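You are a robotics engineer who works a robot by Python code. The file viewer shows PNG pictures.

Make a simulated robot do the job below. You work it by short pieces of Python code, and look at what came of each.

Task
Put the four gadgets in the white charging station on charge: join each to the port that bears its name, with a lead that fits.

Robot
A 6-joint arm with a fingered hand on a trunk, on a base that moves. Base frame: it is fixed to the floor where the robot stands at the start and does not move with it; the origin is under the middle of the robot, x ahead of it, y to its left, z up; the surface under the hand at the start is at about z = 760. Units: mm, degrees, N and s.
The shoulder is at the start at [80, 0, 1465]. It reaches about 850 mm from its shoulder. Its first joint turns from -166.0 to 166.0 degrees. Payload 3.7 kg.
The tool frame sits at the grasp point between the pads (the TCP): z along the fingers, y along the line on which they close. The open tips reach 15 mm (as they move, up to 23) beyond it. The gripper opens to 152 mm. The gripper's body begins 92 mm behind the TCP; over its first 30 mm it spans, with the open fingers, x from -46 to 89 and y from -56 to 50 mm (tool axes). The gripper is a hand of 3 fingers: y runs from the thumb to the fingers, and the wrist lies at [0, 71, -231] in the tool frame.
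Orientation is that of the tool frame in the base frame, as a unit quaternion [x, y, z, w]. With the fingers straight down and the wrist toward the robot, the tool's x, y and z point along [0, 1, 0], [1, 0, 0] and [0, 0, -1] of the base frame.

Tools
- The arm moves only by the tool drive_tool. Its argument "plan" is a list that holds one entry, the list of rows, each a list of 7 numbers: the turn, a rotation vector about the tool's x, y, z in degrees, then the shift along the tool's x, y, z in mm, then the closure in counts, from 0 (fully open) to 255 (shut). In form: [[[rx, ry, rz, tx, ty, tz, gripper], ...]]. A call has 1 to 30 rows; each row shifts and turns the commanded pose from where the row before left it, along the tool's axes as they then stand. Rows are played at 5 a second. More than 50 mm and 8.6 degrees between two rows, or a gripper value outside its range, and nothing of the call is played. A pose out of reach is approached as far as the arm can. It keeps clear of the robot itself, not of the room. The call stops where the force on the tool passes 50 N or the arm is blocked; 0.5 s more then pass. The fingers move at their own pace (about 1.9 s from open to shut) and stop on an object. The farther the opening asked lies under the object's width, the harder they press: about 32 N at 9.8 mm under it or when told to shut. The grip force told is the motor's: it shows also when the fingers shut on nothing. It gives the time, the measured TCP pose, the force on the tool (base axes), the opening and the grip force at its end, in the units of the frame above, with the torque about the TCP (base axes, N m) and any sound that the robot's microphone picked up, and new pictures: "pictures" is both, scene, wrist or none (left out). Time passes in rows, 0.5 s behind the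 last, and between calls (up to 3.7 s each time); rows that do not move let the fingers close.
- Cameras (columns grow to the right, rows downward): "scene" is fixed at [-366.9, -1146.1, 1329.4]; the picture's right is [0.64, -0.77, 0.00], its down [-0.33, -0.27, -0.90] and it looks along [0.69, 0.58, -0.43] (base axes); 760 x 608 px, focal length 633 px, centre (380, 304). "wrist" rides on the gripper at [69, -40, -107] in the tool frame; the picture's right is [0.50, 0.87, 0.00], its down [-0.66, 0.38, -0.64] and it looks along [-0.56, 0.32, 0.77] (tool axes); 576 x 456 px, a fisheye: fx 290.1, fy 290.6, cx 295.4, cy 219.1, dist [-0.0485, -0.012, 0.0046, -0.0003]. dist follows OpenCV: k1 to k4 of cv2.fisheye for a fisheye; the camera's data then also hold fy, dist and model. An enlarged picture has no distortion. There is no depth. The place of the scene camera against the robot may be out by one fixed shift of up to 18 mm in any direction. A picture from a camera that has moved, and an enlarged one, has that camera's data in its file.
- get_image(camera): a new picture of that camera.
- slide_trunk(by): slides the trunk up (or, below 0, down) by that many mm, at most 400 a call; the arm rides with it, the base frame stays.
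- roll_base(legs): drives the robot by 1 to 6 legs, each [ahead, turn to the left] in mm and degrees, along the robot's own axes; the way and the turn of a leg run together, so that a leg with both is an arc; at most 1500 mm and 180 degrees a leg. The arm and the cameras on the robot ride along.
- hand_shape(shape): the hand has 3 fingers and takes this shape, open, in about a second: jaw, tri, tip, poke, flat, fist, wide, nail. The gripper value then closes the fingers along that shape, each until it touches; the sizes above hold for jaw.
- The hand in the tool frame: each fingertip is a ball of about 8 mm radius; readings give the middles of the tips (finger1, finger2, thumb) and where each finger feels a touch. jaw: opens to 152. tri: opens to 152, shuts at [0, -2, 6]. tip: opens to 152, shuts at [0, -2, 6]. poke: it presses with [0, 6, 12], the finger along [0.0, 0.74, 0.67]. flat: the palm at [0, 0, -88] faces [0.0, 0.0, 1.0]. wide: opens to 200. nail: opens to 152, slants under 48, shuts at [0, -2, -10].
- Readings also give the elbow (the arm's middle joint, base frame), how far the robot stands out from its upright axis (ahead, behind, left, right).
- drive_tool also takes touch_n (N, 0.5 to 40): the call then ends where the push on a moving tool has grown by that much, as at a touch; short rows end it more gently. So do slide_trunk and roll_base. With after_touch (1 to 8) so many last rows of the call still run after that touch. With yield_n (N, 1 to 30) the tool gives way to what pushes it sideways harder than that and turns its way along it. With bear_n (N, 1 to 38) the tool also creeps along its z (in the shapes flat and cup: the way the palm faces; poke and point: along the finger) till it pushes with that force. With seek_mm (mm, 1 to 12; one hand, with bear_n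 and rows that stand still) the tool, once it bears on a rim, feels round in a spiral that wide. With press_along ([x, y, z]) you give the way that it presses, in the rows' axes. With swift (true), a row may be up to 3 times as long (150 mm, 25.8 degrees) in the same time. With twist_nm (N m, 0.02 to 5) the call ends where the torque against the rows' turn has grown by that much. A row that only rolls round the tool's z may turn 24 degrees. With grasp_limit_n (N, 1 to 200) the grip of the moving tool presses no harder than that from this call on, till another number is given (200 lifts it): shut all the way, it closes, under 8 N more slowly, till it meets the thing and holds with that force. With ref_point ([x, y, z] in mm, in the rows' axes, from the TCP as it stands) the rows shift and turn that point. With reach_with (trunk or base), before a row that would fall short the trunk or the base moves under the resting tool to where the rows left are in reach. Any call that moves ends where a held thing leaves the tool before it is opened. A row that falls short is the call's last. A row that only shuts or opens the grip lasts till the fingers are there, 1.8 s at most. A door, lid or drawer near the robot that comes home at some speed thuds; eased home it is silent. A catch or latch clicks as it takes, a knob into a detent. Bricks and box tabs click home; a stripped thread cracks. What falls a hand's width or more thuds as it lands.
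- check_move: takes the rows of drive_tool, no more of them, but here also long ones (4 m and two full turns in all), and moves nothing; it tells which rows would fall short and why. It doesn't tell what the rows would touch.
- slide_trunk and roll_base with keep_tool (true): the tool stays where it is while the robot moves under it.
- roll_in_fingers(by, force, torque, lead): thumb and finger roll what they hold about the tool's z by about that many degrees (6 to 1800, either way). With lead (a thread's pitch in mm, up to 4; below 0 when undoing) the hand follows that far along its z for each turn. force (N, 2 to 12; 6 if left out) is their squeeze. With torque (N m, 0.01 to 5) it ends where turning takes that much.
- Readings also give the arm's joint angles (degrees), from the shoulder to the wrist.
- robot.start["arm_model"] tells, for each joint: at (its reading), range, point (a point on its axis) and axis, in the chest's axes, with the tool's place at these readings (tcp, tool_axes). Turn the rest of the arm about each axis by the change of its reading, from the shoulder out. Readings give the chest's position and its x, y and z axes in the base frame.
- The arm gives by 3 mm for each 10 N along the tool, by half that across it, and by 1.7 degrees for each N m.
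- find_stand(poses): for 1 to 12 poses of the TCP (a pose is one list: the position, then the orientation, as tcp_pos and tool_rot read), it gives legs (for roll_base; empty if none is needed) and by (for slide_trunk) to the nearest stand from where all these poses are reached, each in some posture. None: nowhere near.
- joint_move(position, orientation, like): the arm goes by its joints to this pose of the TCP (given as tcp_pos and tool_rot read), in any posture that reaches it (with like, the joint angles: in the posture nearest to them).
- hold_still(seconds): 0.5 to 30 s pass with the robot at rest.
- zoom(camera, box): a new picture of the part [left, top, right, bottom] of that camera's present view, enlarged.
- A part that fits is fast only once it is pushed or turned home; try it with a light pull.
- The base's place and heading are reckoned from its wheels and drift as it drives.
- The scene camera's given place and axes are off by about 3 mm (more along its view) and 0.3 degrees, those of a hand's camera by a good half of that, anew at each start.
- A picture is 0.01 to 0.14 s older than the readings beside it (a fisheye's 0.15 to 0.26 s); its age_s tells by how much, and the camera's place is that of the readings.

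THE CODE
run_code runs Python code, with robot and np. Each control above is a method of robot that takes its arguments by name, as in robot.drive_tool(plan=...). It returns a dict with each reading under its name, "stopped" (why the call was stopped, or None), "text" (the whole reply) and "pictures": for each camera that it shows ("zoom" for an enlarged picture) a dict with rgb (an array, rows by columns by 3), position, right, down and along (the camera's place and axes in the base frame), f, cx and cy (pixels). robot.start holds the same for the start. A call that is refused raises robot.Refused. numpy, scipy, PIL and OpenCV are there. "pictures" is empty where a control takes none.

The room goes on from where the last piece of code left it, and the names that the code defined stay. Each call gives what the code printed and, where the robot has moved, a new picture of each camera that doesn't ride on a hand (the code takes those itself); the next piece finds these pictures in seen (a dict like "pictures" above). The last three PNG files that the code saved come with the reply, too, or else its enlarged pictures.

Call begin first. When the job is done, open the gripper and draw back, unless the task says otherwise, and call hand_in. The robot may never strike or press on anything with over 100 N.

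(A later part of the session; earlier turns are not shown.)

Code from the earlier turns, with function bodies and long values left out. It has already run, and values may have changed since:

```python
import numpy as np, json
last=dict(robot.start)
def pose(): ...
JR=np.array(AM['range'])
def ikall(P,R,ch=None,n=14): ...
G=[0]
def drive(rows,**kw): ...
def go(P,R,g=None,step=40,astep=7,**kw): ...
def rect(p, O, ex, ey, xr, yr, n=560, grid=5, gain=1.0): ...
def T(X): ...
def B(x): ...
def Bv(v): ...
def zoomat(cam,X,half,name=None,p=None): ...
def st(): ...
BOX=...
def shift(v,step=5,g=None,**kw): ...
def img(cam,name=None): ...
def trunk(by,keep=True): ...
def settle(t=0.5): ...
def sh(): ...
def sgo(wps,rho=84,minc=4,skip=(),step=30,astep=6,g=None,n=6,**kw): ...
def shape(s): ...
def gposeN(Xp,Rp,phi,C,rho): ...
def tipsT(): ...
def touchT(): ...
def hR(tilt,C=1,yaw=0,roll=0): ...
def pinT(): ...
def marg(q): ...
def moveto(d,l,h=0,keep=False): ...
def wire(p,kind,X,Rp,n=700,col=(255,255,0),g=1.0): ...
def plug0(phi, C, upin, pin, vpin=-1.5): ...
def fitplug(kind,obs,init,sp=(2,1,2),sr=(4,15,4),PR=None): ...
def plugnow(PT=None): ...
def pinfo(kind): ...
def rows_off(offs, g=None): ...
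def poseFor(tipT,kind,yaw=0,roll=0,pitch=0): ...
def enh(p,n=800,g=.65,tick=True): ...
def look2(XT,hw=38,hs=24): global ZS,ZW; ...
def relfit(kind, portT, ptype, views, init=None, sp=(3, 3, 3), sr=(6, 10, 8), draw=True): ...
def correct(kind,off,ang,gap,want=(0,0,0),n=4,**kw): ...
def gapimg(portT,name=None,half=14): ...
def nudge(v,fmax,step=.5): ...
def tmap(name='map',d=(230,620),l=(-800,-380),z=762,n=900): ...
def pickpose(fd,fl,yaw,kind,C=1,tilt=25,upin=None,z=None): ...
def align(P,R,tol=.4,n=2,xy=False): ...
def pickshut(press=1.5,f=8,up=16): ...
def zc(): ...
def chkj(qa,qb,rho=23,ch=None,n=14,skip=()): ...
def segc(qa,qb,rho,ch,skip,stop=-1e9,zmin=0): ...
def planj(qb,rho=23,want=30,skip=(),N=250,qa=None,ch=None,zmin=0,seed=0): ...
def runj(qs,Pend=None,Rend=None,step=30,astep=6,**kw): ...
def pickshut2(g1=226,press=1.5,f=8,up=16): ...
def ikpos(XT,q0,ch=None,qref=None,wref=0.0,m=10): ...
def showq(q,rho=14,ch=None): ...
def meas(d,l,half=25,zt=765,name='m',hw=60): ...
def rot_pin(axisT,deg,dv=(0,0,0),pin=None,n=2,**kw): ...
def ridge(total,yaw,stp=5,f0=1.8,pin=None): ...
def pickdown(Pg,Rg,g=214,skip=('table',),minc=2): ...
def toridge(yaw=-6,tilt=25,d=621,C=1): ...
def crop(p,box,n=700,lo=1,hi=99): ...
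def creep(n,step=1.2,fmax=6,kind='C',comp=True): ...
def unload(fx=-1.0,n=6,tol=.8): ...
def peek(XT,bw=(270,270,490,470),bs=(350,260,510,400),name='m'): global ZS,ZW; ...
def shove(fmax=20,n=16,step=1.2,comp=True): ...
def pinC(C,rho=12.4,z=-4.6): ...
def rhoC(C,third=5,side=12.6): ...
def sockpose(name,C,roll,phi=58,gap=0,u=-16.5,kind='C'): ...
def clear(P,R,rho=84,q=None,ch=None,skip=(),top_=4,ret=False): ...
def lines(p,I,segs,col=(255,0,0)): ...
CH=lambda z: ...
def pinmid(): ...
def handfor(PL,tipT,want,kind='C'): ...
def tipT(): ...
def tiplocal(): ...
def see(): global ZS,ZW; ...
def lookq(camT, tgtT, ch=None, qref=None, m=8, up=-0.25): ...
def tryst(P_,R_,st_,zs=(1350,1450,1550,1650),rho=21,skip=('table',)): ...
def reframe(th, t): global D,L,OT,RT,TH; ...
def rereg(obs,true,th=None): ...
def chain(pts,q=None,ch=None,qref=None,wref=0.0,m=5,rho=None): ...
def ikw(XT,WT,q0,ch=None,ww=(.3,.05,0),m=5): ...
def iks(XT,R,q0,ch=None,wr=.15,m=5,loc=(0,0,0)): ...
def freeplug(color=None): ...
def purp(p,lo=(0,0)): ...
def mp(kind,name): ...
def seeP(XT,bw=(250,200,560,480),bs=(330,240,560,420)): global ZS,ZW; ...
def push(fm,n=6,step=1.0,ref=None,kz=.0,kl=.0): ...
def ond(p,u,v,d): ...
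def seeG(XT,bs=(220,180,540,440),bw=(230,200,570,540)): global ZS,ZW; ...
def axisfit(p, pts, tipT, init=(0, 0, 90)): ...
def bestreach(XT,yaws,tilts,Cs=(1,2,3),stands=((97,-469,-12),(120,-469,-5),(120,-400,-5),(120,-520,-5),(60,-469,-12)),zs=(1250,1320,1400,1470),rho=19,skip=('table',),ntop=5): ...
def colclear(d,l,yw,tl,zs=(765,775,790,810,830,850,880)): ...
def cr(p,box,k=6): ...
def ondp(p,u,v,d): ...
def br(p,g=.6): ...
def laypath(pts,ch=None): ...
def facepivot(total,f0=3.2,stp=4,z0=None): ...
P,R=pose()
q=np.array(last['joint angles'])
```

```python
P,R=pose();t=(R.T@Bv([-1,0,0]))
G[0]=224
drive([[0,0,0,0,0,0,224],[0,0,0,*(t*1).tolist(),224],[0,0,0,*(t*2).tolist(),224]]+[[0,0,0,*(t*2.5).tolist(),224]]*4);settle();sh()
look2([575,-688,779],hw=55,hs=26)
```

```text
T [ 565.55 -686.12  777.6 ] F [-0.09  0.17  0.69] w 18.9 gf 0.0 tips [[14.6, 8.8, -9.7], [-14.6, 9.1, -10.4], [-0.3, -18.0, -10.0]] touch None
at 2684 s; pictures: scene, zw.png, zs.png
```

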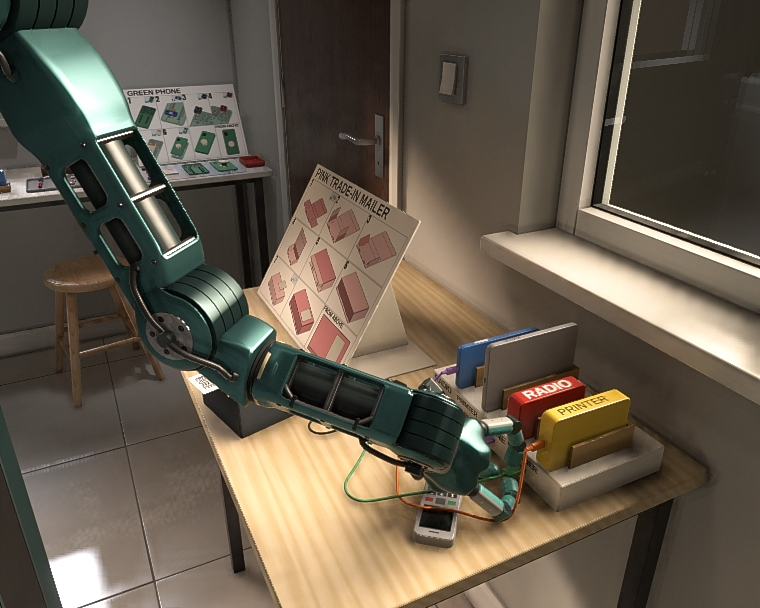

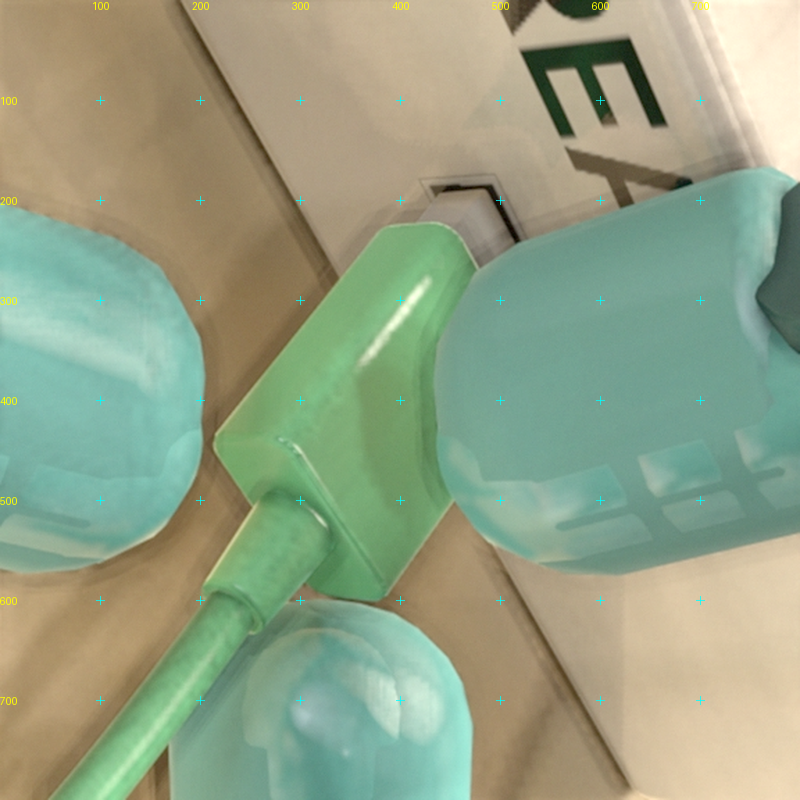

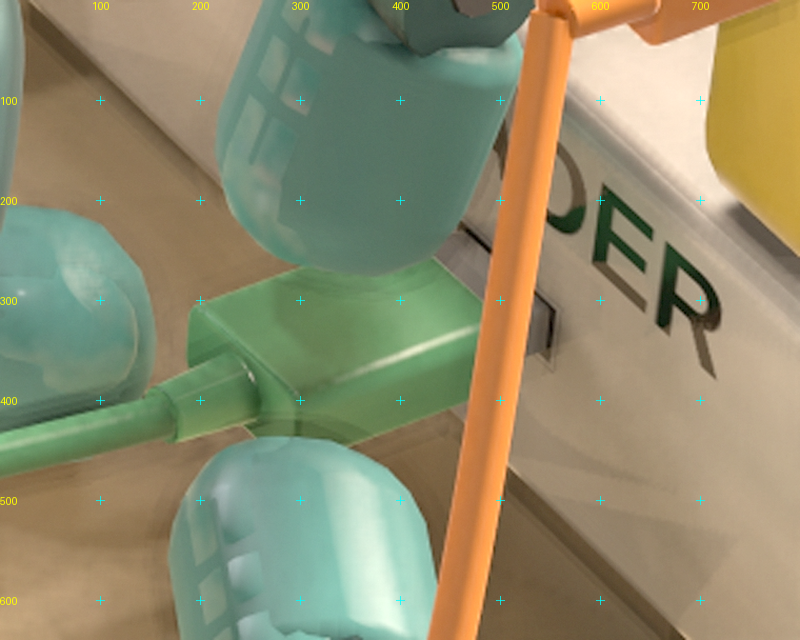

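```python
G[0]=241
drive([[0,0,0,0,0,0,241]]*3,grasp_limit_n=25);settle();sh();print(tipsT())
h=shove(fmax=19,n=20,step=1.1)
look2([578,-688,779],hw=55,hs=26)
```

```text
T [ 564.6  -685.44  777.7 ] F [-2.95  0.4   0.29] w 9.0 gf 4.1 tips [[8.6, 5.3, -11.4], [-11.2, 6.7, -8.6], [0.6, -13.9, -10.9]] touch [[3.7, -2.2, -4.8], [-6.0, 4.7, -2.8], [2.0, -8.8, -1.8]]
[[ 561.23 -685.35  792.55]
 [ 554.36 -697.24  777.94]
 [ 551.53 -673.56  778.42]]
[ 564.63 -685.3   778.3 ] F [-4.31  0.23  0.16] w 8.3 gf 0.5 [None, array([ 560.1, -692.5,  778.6]), array([ 561.6, -677.2,  777.3])] None
[ 565.23 -684.76  778.8 ] F [-4.84  0.07  0.07] w 8.9 gf 1.2 [array([ 565.5, -679.6,  784.5]), array([ 560.8, -691.2,  779.7]), array([ 561. , -676.9,  779.2])] None
[ 565.43 -684.87  778.5 ] F [-6.31  0.72  0.57] w 8.7 gf 2.2 [array([ 565.8, -680.1,  783.7]), array([ 561. , -692.2,  778.8]), array([ 561.2, -676.1,  778.2])] None
[ 565.16 -685.54  777.2 ] F [-7.85  0.95 -0.11] w 8.8 gf 2.9 [array([ 565.1, -679.9,  783.1]), array([ 560.2, -692.5,  777.7]), array([ 561.2, -677.1,  776. ])] None
[ 565.26 -684.98  778.1 ] F [-8.9   0.22  0.14] w 8.8 gf 2.1 [array([ 565.3, -679.9,  783.6]), array([ 560.9, -691.6,  778.4]), array([ 561.3, -676.6,  777.5])] None
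[ 565.94 -683.67  777.1 ] F [-10.17   0.56   0.49] w 9.4 gf 3.9 [array([ 566.4, -677.9,  782.9]), array([ 559.5, -690. ,  777. ]), array([ 561.3, -674.8,  776.6])] None
[ 566.76 -685.4   778.4 ] F [-12.47   0.28   0.23] w 9.8 gf 4.6 [array([ 565.6, -679.6,  783.9]), array([ 561.5, -691.7,  779.5]), array([ 562.8, -676.9,  777.1])] None
[ 566.76 -685.4   778.4 ] F [-12.65  -0.1   -0.36] w 9.8 gf 4.2 [array([ 566.7, -679.5,  784.3]), array([ 561.3, -692.1,  779. ]), array([ 562.8, -676.8,  778.3])] None
[ 567.07 -685.32  778.3 ] F [-14.51   0.27  -0.11] w 10.0 gf 5.4 [array([ 567.1, -679.5,  783.9]), array([ 561.2, -692.5,  778.4]), array([ 562.5, -676.5,  778. ])] None
[ 567.21 -685.34  778.1 ] F [-16.11   0.61   0.19] w 10.1 gf 5.1 [array([ 566.3, -680.3,  784.3]), array([ 561.5, -692. ,  778.8]), array([ 561.5, -676.2,  777.8])] None
[ 567.47 -684.31  777.9 ] F [-18.18  -0.11  -0.28] w 10.2 gf 5.1 [array([ 567.7, -679.2,  783.9]), array([ 562.4, -690.5,  777.9]), array([ 562. , -675.3,  777.6])] None
[ 567.69 -684.28  777.4 ] F [-19.95  -0.69  -0.17] w 10.1 gf 4.7 [array([ 567.4, -678.6,  784.4]), array([ 562.2, -691.5,  778.2]), array([ 563.3, -675.2,  777.6])] None
at 2700 s; pictures: scene, zw.png, zs.png
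```

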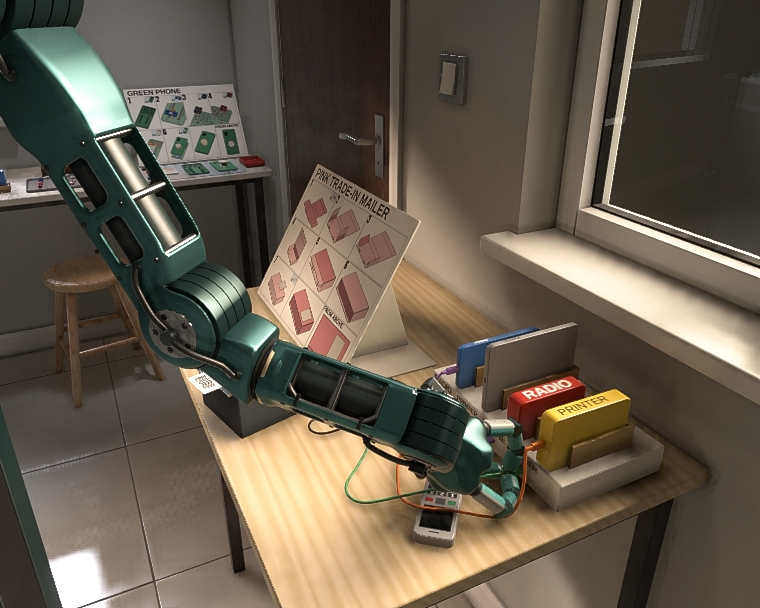

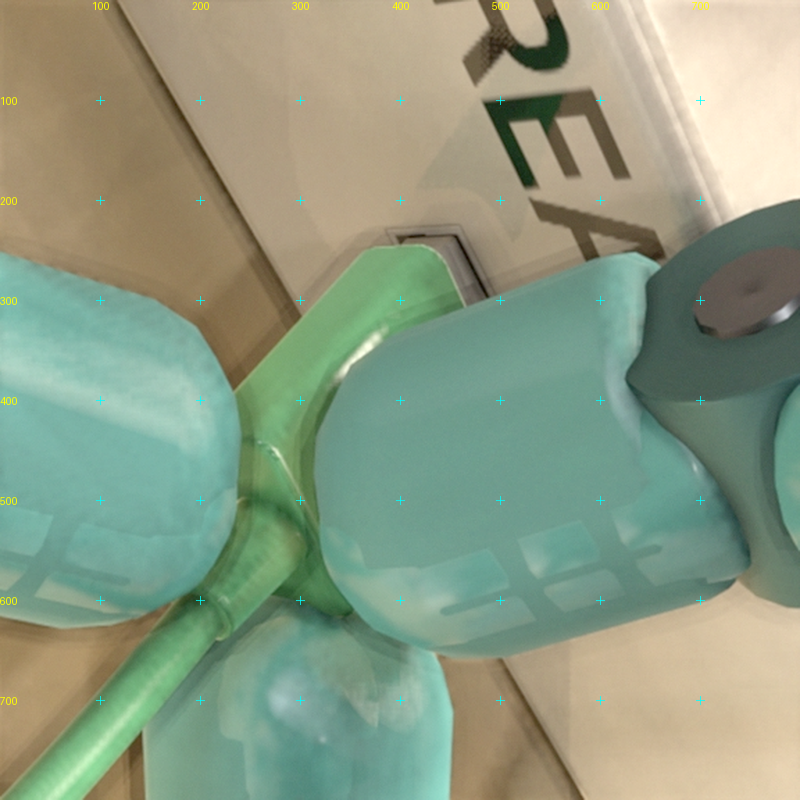

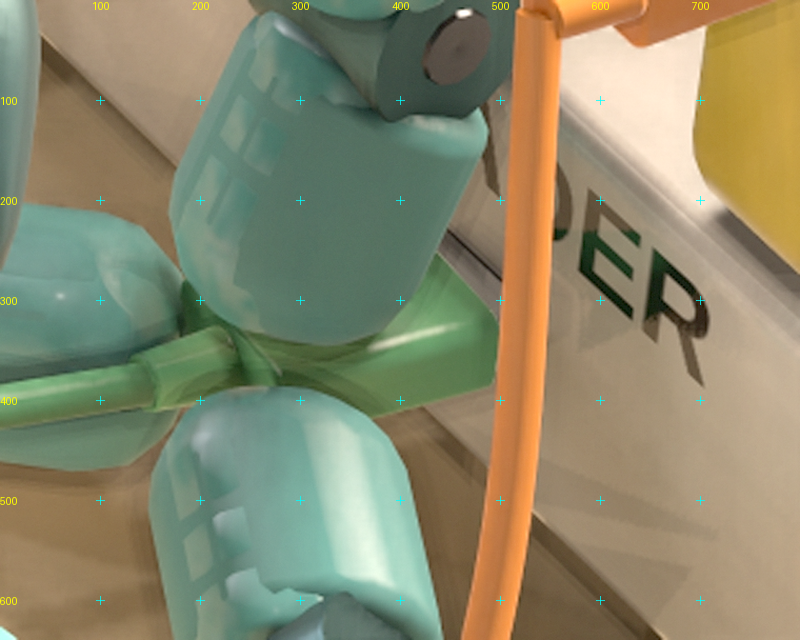

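```python
r=shift([0,-1,0],step=.5);print(r.get('heard'));settle();sh()
h=shove(fmax=24.5,n=5,step=.9)
look2([578,-688,779],hw=55,hs=26)
```

```text
None
T [ 567.81 -684.45  777.6 ] F [-19.56   1.06  -0.53] w 10.1 gf 5.0 tips [[9.0, 5.7, -10.7], [-11.5, 6.3, -10.9], [0.1, -14.3, -9.9]] touch [[6.9, -2.3, -3.9], [-6.3, 4.1, -4.9], [2.0, -9.4, -4.0]]
[ 568.94 -684.51  778.  ] F [-19.46   0.2   -0.56] w 10.1 gf 4.5 [array([ 568.9, -679.2,  784. ]), array([ 563.4, -691.7,  778.7]), array([ 563.5, -675.9,  778.5])] None
heard snap
[ 571.15 -685.43  777.3 ] F [-16.03   0.06  -0.09] w 10.0 gf 5.0 [array([ 570. , -680.2,  783. ]), array([ 565.2, -692.6,  777.8]), array([ 565.3, -676.5,  777.3])] snap
at 2703 s; pictures: scene, zw.png, zs.png
```

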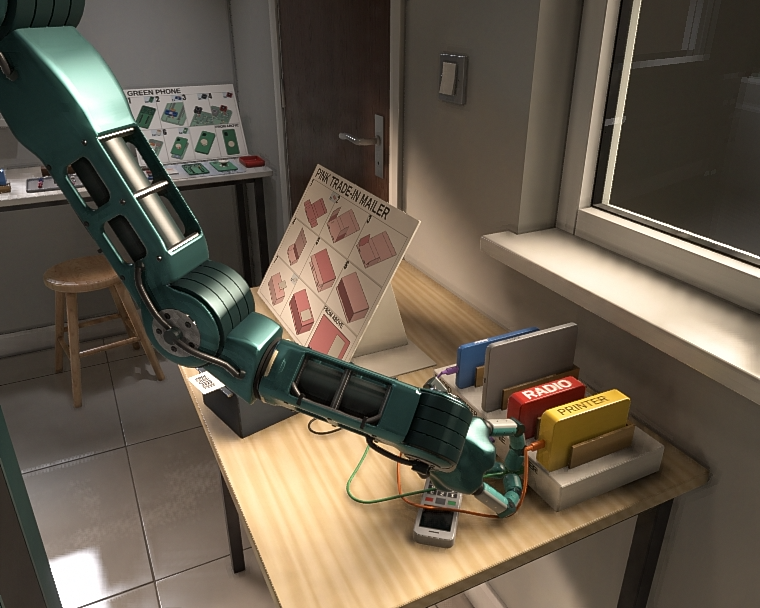

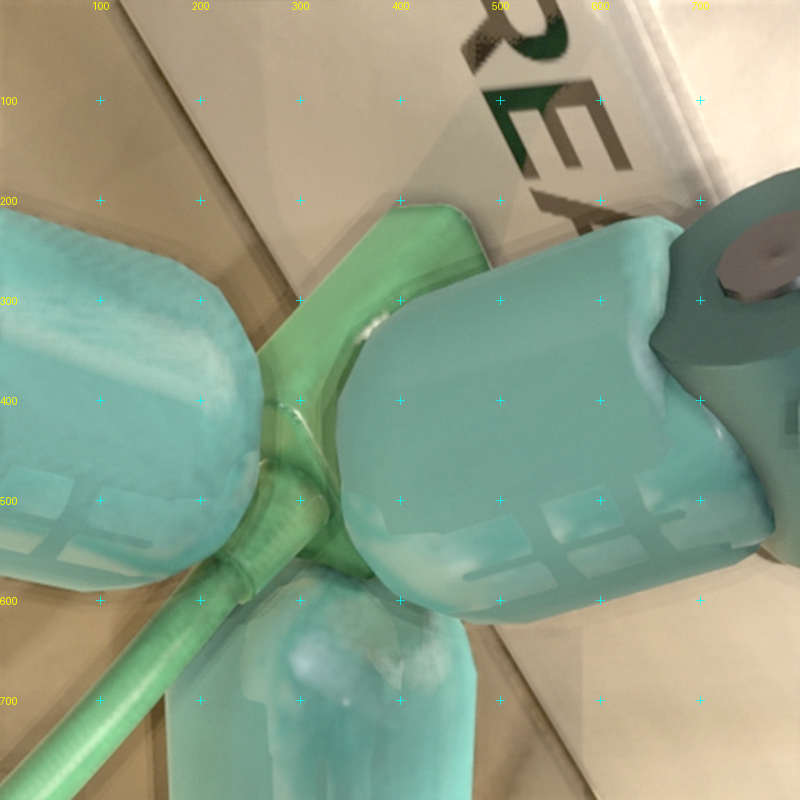

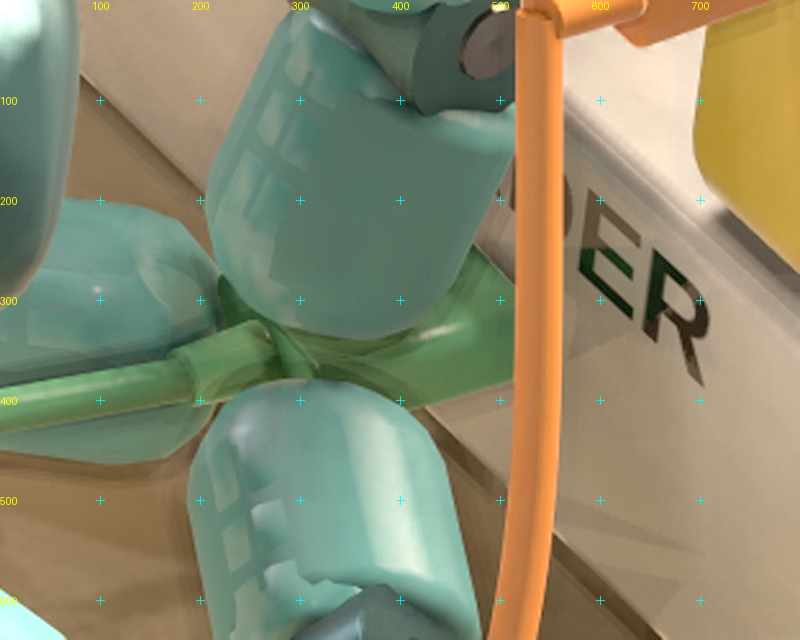

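```python
shift([-12,0,0],step=1.5);settle();sh()
shift([-4,0,1],step=2,g=224);settle();sh()
shift([-3,0,20],step=3,touch_n=4);settle();sh()
shift([-5,45,18],step=6,touch_n=4);settle();sh()
z=zoomat('scene',B([520,-660,810]),110);enh(z).save('z.png');img('wrist','w');
```

```text
T [ 567.83 -686.25  779.1 ] F [ 0.11 -0.96 -0.57] w 7.7 gf 1.2 tips [[9.5, 5.5, -11.2], [-11.6, 6.3, -8.7], [0.3, -13.1, -8.1]] touch [None, [-6.6, 5.1, -1.3], [3.8, -6.8, -0.9]]
T [ 563.23 -686.62  780.  ] F [0.19 0.15 0.43] w 18.3 gf 0.1 tips [[15.3, 9.4, -10.3], [-15.5, 9.2, -10.6], [0.9, -18.0, -10.2]] touch None
T [ 560.87 -686.18  801.  ] F [ 0.26  0.12 -0.25] w 18.6 gf 0.1 tips [[15.3, 9.4, -10.3], [-15.9, 8.9, -9.7], [0.9, -18.0, -10.2]] touch None
T [ 554.85 -641.05  818.5 ] F [-0.1  -0.1   0.11] w 18.6 gf 0.1 tips [[15.3, 9.4, -10.3], [-15.9, 8.9, -9.7], [0.9, -18.0, -10.2]] touch None
at 2713 s; pictures: scene, z.png, w.png
```

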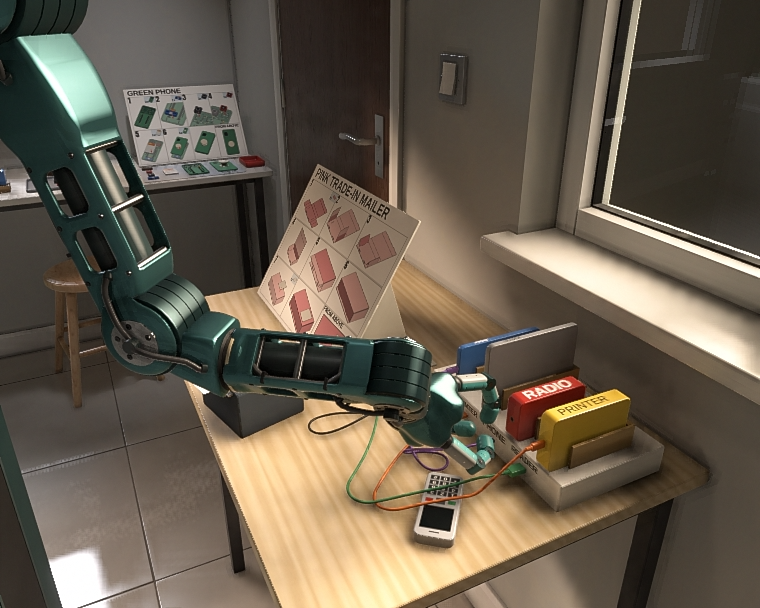

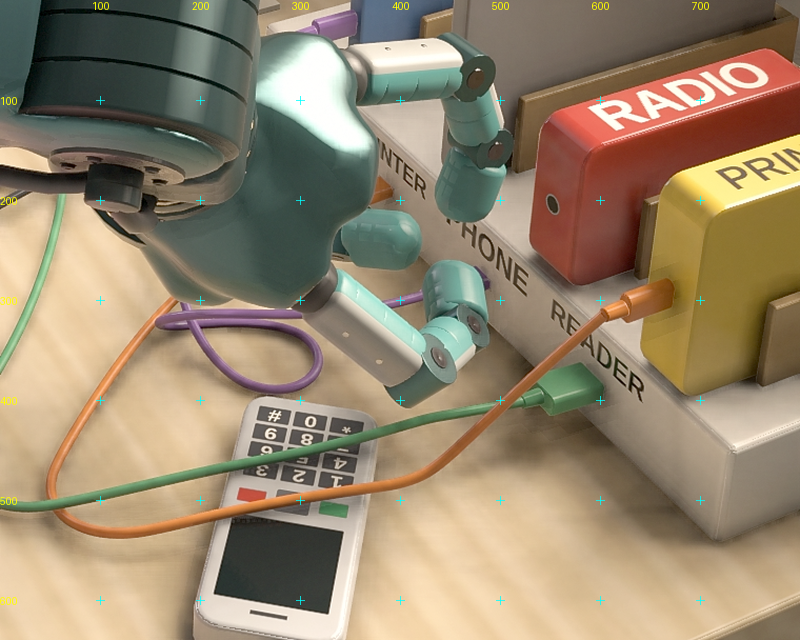

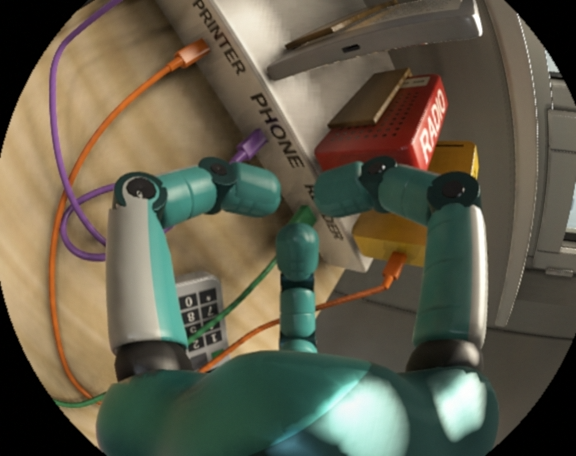

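```python
BOX['pG']=([558,-695,773],[590,-678,782])
P,R=pose()
sgo([(B([535,-630,900]),R)],rho=18,step=20)
trunk(1440-last['chest position'][2]);settle()
R_=hR(20,1,yaw=0)
print(ikall(B([470,-520,900]),R_))
st()
```

```text
worst ((23.5, 'gRADIO', 'f1.0.1.0'), array([ 551.54, -639.21,  832.08])) ikerr 0.0 q [  29.14    6.92    0.    103.26   45.94 -107.15   14.95]
trunk None 1439.2
[array([   7.35,    4.62,    0.  ,   98.87,   34.15, -114.14,   45.91])]
T [ 535.64 -630.23  900.4 ] zdir [ 0.81  0.01 -0.58] ydir [ 0.32 -0.84  0.43] F [1.08 0.02 0.3 ] w 18.6 gf 0.1 q [28.7, 6.4, 0.0, 83.0, 43.4, -92.0, 0.4]
at 2717 s; pictures: scene
```

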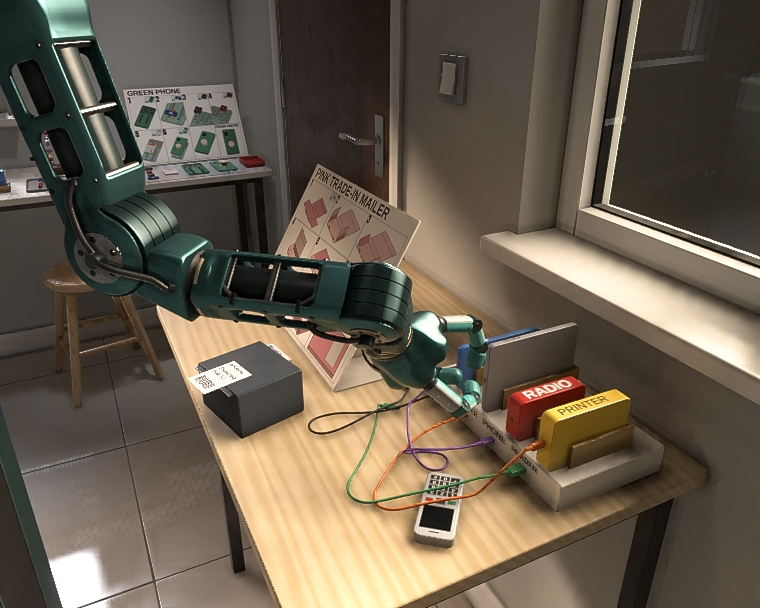

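```python
R_=hR(20,1,yaw=0)
sgo([(B([470,-530,900]),R_)],rho=18,step=25,astep=5);settle()
W=img('wrist','w')
a=rect(W,B([0,0,762]),-L,D,(380,700),(320,620),n=900,grid=50);a.save('a.png')
tmap('map',d=(300,620),l=(-740,-380));
```

```text
worst ((55.4, 'gREADER', 'f1.0.1.0'), array([ 524.7 , -613.53,  900.33])) ikerr 0.0 q [   8.99    5.19    0.     98.15   33.89 -114.92   44.37]
at 2720 s; pictures: scene, w.png, a.png, map.png
```

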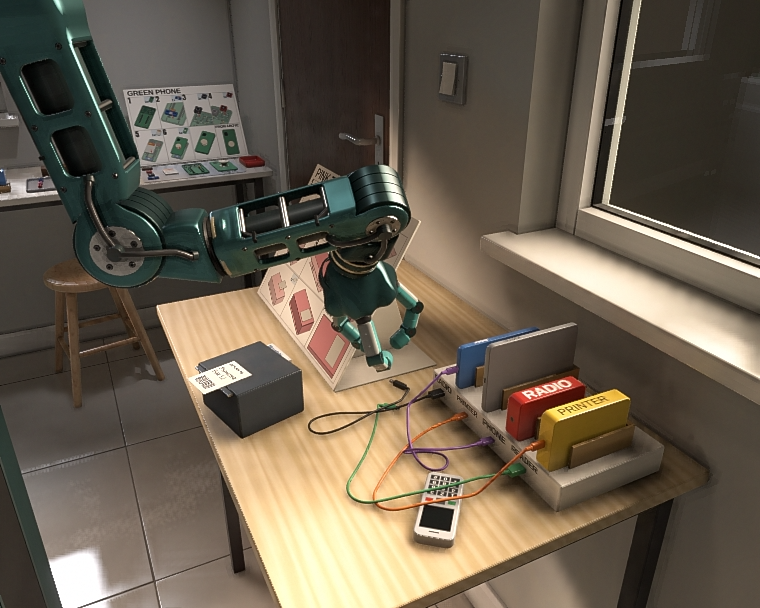

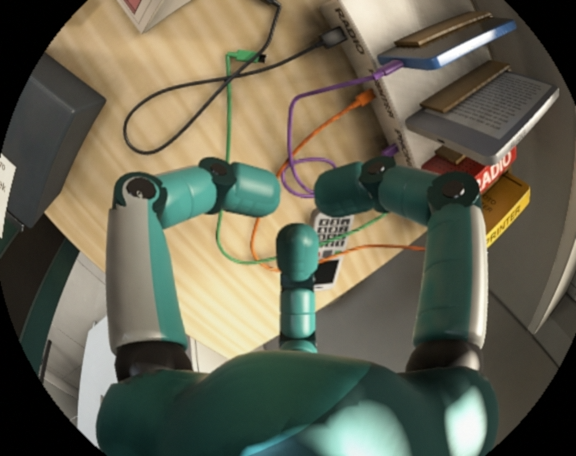

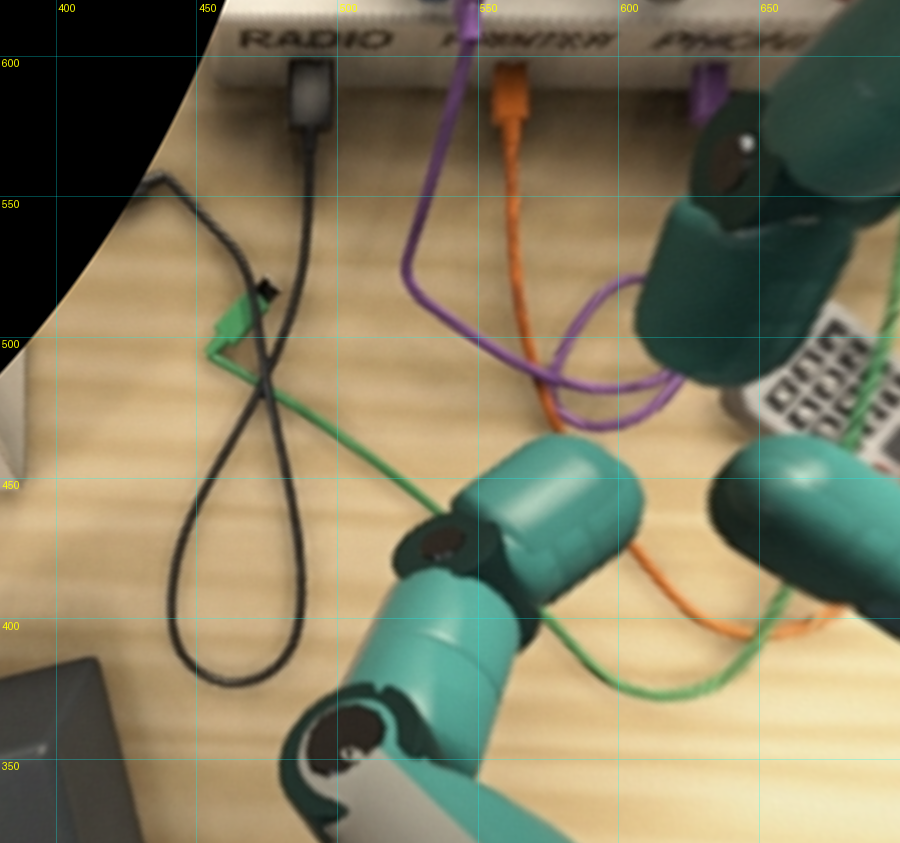

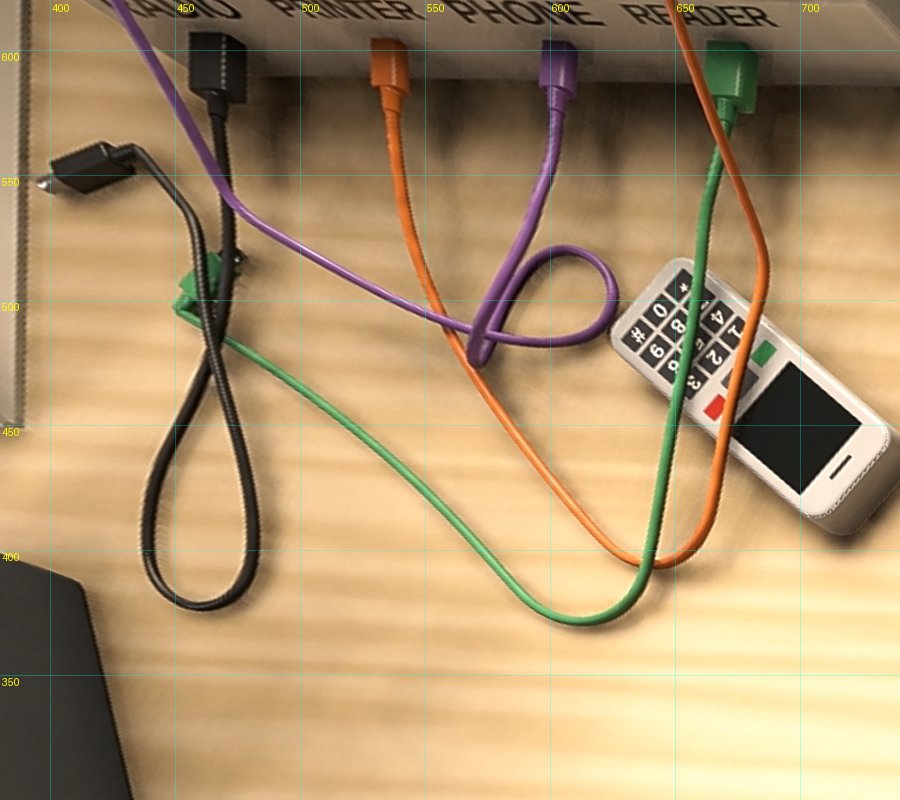

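```python
print(JR)
for yw in (-20,0,20,35,50):
    Pg,Rg=pickpose(450,-520,yw,'C',2,20,-12.6)
    print(yw,[ (q.round(),clear(Pg,Rg,20,q,skip=('table',))[0]) for q in ikall(Pg,Rg,n=8)])
for yw,x in ((48,[452,-521,766]),(25,[380,-550,766])):
    R_=hR(8,1,yaw=yw);P_=B(x)
    print(yw,[ (q.round(),clear(P_,R_,17,q,skip=('table',))[0]) for q in ikall(P_,R_,n=8)])
```

```text
[[-164.  164.]
 [ -66.  124.]
 [   0.    0.]
 [   2.  147.]
 [-164.  164.]
 [-115.   55.]
 [-172.  172.]]
-20 [(array([-17.,   6.,   0.,  66., -29., -90., -24.]), (34.7, 'disp2', 'cam'))]
0 [(array([-15.,   1.,   0.,  72., -34., -80., -43.]), (45.7, 'disp2', 'f1.1.1.0'))]
20 [(array([-11.,  -2.,   0.,  76., -35., -67., -63.]), (61.9, 'disp2', 'f1.1.1.0'))]
35 [(array([ -6.,  -3.,   0.,  77., -33., -57., -80.]), (47.9, 'handset', 'f3.1.1.0'))]
50 [(array([  -2.,   -3.,    0.,   77.,  -25.,  -47., -101.]), (38.8, 'handset', 'f3.1.1.0')), (array([ -2.,  -3.,   0.,  77., 155.,  47.,  79.]), (38.8, 'handset', 'f3.1.1.0'))]
48 [(array([   1.,   23.,    0.,   42.,    5., -102.,   -4.]), (49.5, 'disp2', 'cam'))]
25 [(array([  12.,    7.,    0.,   67.,   12., -109.,    9.]), (54.8, 'disp2', 'cam'))]
at 2720 s; pictures: none, as the robot has not moved
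```

```python
R_=hR(8,1,yaw=48);G[0]=226
sgo([(B([455,-522,830]),R_),(B([452,-521,778]),R_)],rho=17,step=15,astep=4,skip=('table',));settle();sh();print(tipsT())
z=meas(452,-521,half=45,zt=762,hw=110)
```

```text
worst ((58.4, 'handset', 'f2.1.1.0'), array([ 452., -521.,  778.])) ikerr 26.4 q [   0.77   21.55    0.     48.24    5.26 -105.98   -3.4 ]
Traceback (most recent call last):
  File "code477", line 2, in <module>
    sgo([(B([455,-522,830]),R_),(B([452,-521,778]),R_)],rho=17,step=15,astep=4,skip=('table',));settle();sh();print(tipsT())
    ~~~^^^^^^^^^^^^^^^^^^^^^^^^^^^^^^^^^^^^^^^^^^^^^^^^^^^^^^^^^^^^^^^^^^^^^^^^^^^^^^^^^^^^^^^^
  File "code58", line 4, in sgo
    if c<minc or e>2: raise RuntimeError('path not ok')
                      ^^^^^^^^^^^^^^^^^^^^^^^^^^^^^^^^^
RuntimeError: path not ok
at 2720 s; pictures: none, as the robot has not moved
```

```python
R_=hR(8,1,yaw=48);G[0]=226;P_=B([452,-521,800])
qb=ikall(P_,R_,n=4)[0];qs,c=planj(qb,rho=18,skip=('table',));runj(qs,P_,R_)
sgo([(B([452,-521,778]),R_)],rho=17,step=8,skip=('table',));settle();sh();print(tipsT())
z=meas(452,-521,half=45,zt=762,hw=110)
```

```text
plan clear 56.3 [array([   1.,   19.,    0.,   57.,    5., -113.,   -3.])] [array([ 452., -521.,  800.])]
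worst ((58.4, 'handset', 'f2.1.1.0'), array([ 452., -521.,  778.])) ikerr 0.0 q [   0.76   21.56    0.     48.22    5.26 -105.97   -3.4 ]
T [ 452.05 -521.69  778.4 ] F [-0.34 -0.43 -0.12] w 16.9 gf 0.1 tips [[14.5, 8.3, -10.1], [-15.2, 7.6, -10.3], [0.2, -17.0, -10.2]] touch None
[[ 462.15 -510.37  790.69]
 [ 455.52 -539.13  787.28]
 [ 434.59 -519.01  787.42]]
at 2724 s; pictures: scene, m.png
```

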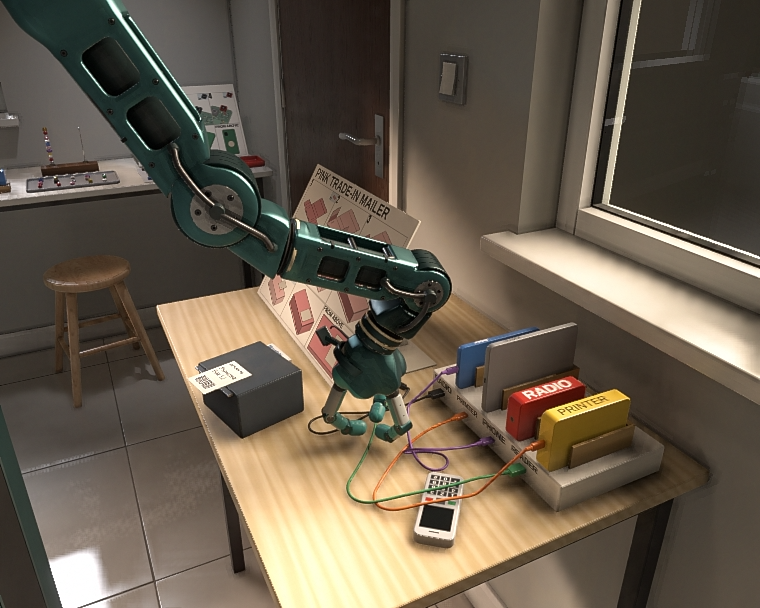

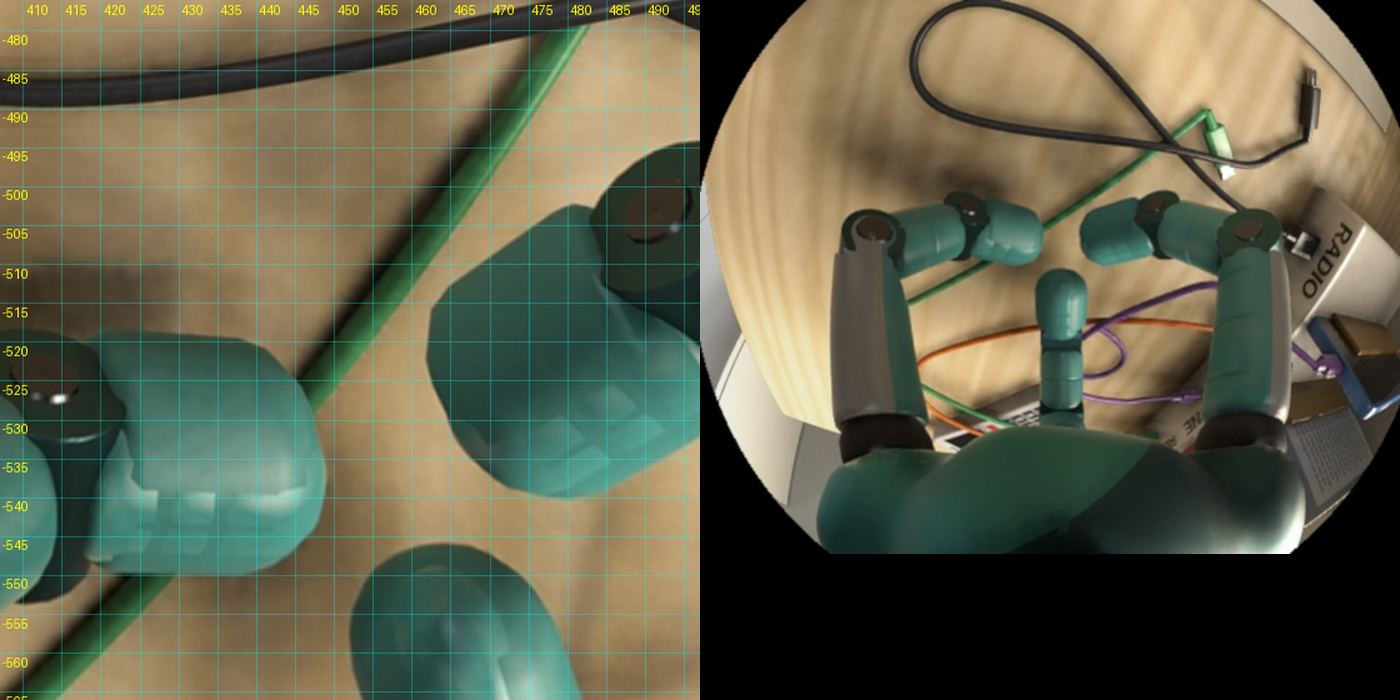

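```python
shift([0,0,-26],step=1.5,touch_n=2);settle();sh()
G[0]=255;drive([[0,0,0,0,0,0,255]]*6,grasp_limit_n=5);settle();sh()
shift([0,0,4],step=2);settle();sh()
P,R=pose();z0=T(P)[2]
go(B([425,-540,z0+1]),hR(8,1,yaw=42),step=5,astep=2,touch_n=4);settle();sh()
W=img('wrist','w')
```

```text
STOP: stopped in row 15: the force on the tool changed by as much as was asked; the commanded pose now lies on the row's line, as far along as the tool got []
T [ 451.36 -522.28  760.8 ] F [-0.45  0.1   0.16] w 16.9 gf 0.0 tips [[14.5, 8.3, -10.1], [-13.8, 7.7, -10.8], [0.2, -17.0, -10.2]] touch None
T [ 452.36 -521.96  761.5 ] F [0.11 0.39 3.86] w 0.2 gf 5.1 tips [[5.8, 4.4, -10.1], [-7.3, 3.8, -9.1], [-0.4, -7.2, -9.1]] touch None
T [ 451.55 -522.03  762.8 ] F [ 0.22 -0.16 -0.1 ] w 0.2 gf 5.6 tips [[5.8, 4.4, -10.1], [-7.3, 3.8, -9.1], [0.4, -7.7, -8.1]] touch None
T [ 427.79 -540.06  765.3 ] F [-0.03  0.6   0.03] w 0.2 gf 4.7 tips [[5.8, 4.4, -10.1], [-7.3, 3.8, -9.1], [0.4, -7.7, -8.1]] touch None
at 2733 s; pictures: scene, w.png
```

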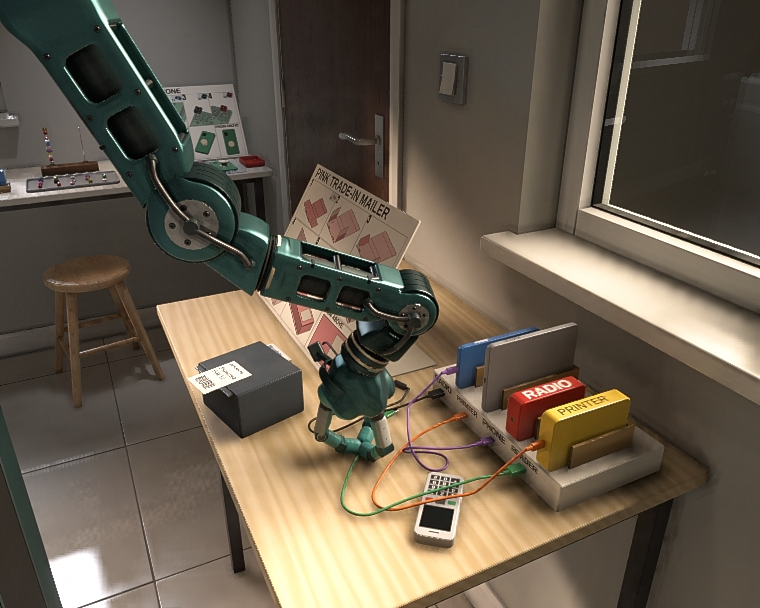

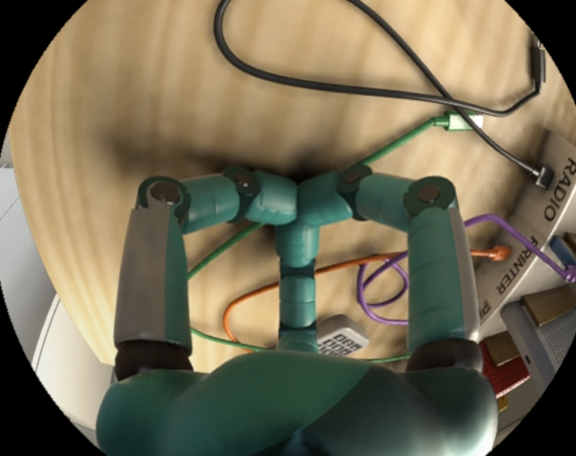

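```python
go(B([372,-562,z0+1]),hR(8,1,yaw=25),step=5,astep=2,touch_n=4);settle();sh()
W=img('wrist','w');tmap('map',d=(280,600),l=(-740,-380));
```

```text
T [ 369.67 -561.44  763.5 ] F [ 0.08 -0.19 -0.05] w 0.2 gf 5.1 tips [[5.8, 4.4, -10.1], [-7.3, 3.8, -9.1], [0.4, -7.7, -8.1]] touch None
at 2737 s; pictures: scene, w.png, map.png
```

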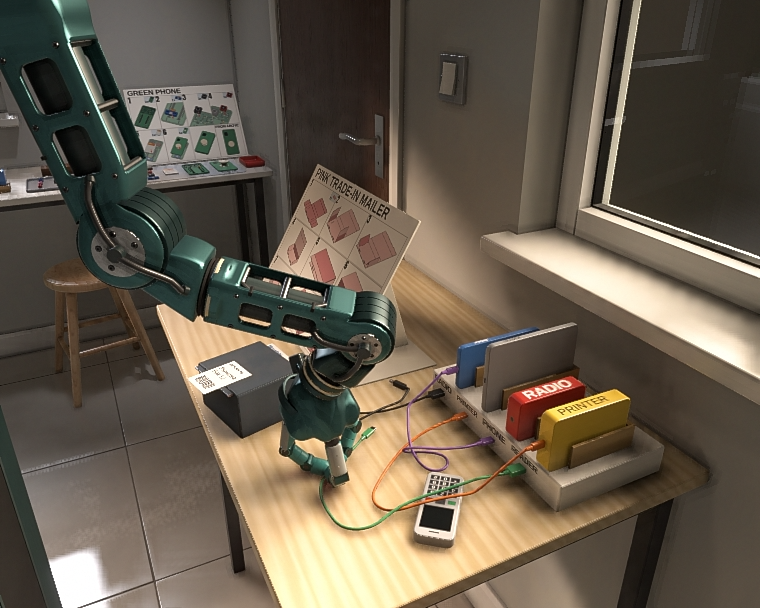

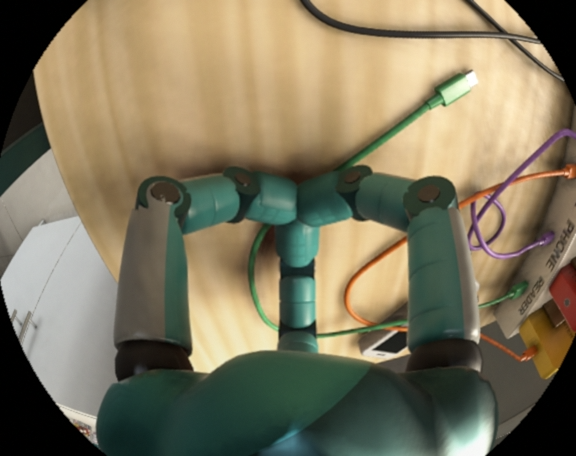

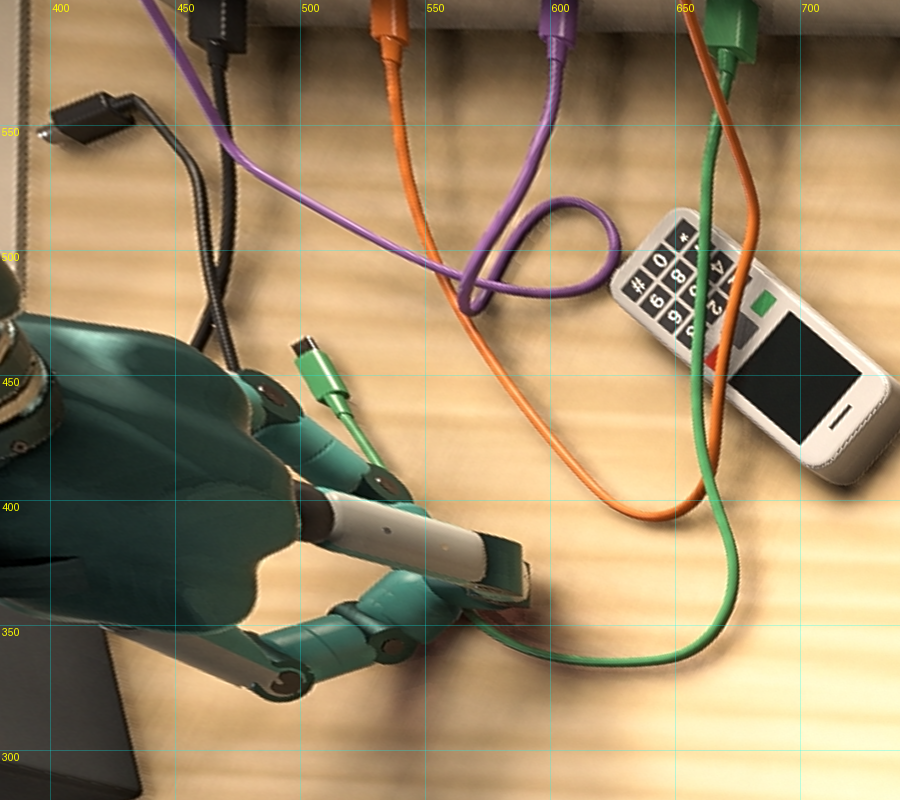

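```python
go(B([360,-582,z0]),hR(8,1,yaw=25),step=4,astep=2,touch_n=4);settle()
shift([0,0,-5],step=1,touch_n=1.5);settle();sh()
G[0]=226;drive([[0,0,0,0,0,0,226]]*3);settle()
shift([0,0,30],step=5);settle();sh()
W=img('wrist','w');tmap('map',d=(280,600),l=(-740,-380));
```

```text
STOP: stopped in row 4: the force on the tool changed by as much as was asked; the commanded pose now lies on the row's line, as far along as the tool got []
T [ 360.32 -582.07  762.1 ] F [-0.17  0.23  1.37] w 0.2 gf 4.9 tips [[5.8, 4.4, -10.1], [-7.3, 3.8, -9.1], [0.4, -7.7, -8.1]] touch None
STOP: None ['row 6 (row 6: joint 5 at its end (1 is at the shoulder); short by 5.0 mm and 0.0 degrees)']
T [ 360.09 -582.1   786.9 ] F [-0.27 -0.19  0.22] w 16.4 gf 0.1 tips [[15.1, 8.2, -9.1], [-15.3, 9.1, -10.3], [-0.3, -17.0, -9.8]] touch None
at 2745 s; pictures: scene, w.png, map.png
```

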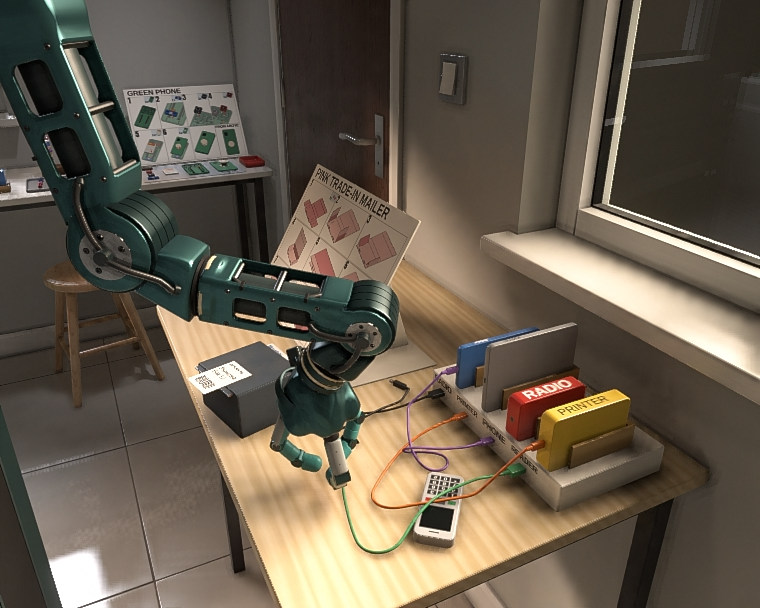

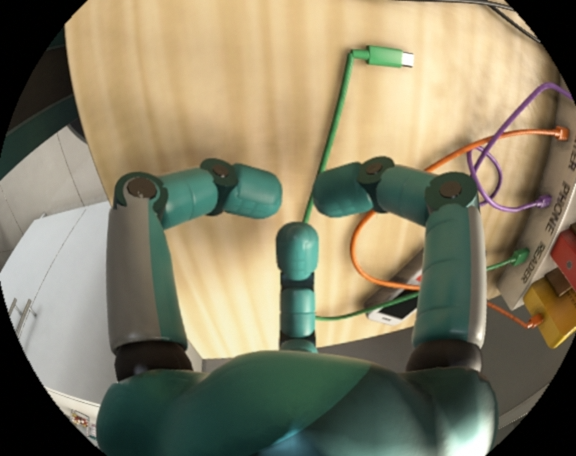

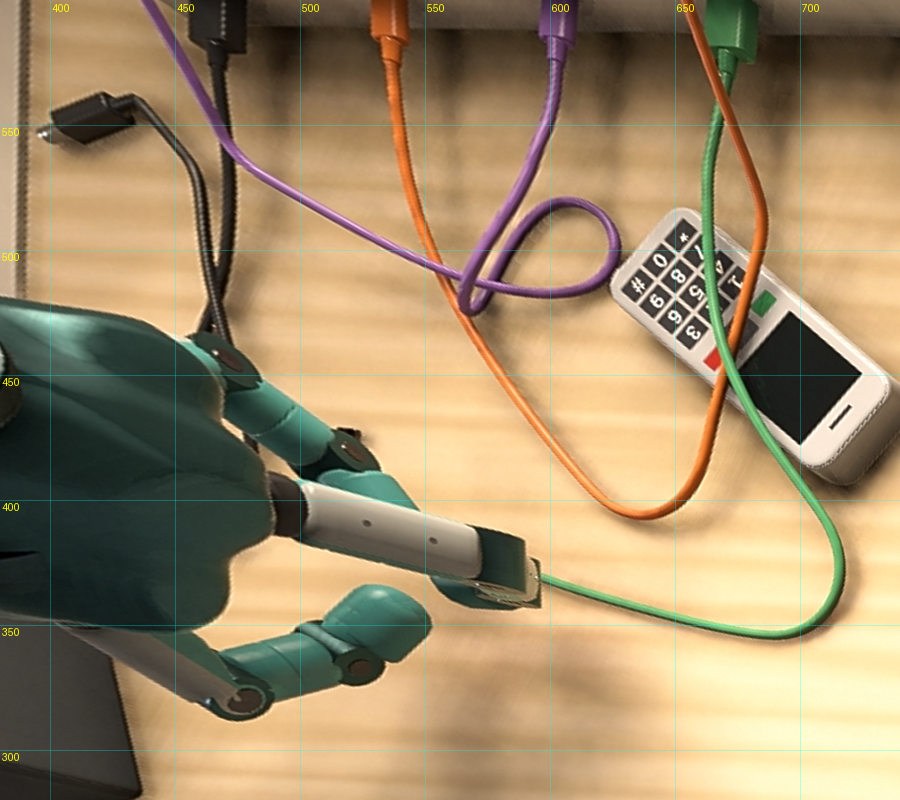

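```python
z=meas(412,-518,half=30,zt=764,hw=60)
```

```text
at 2745 s; pictures: m.png
```

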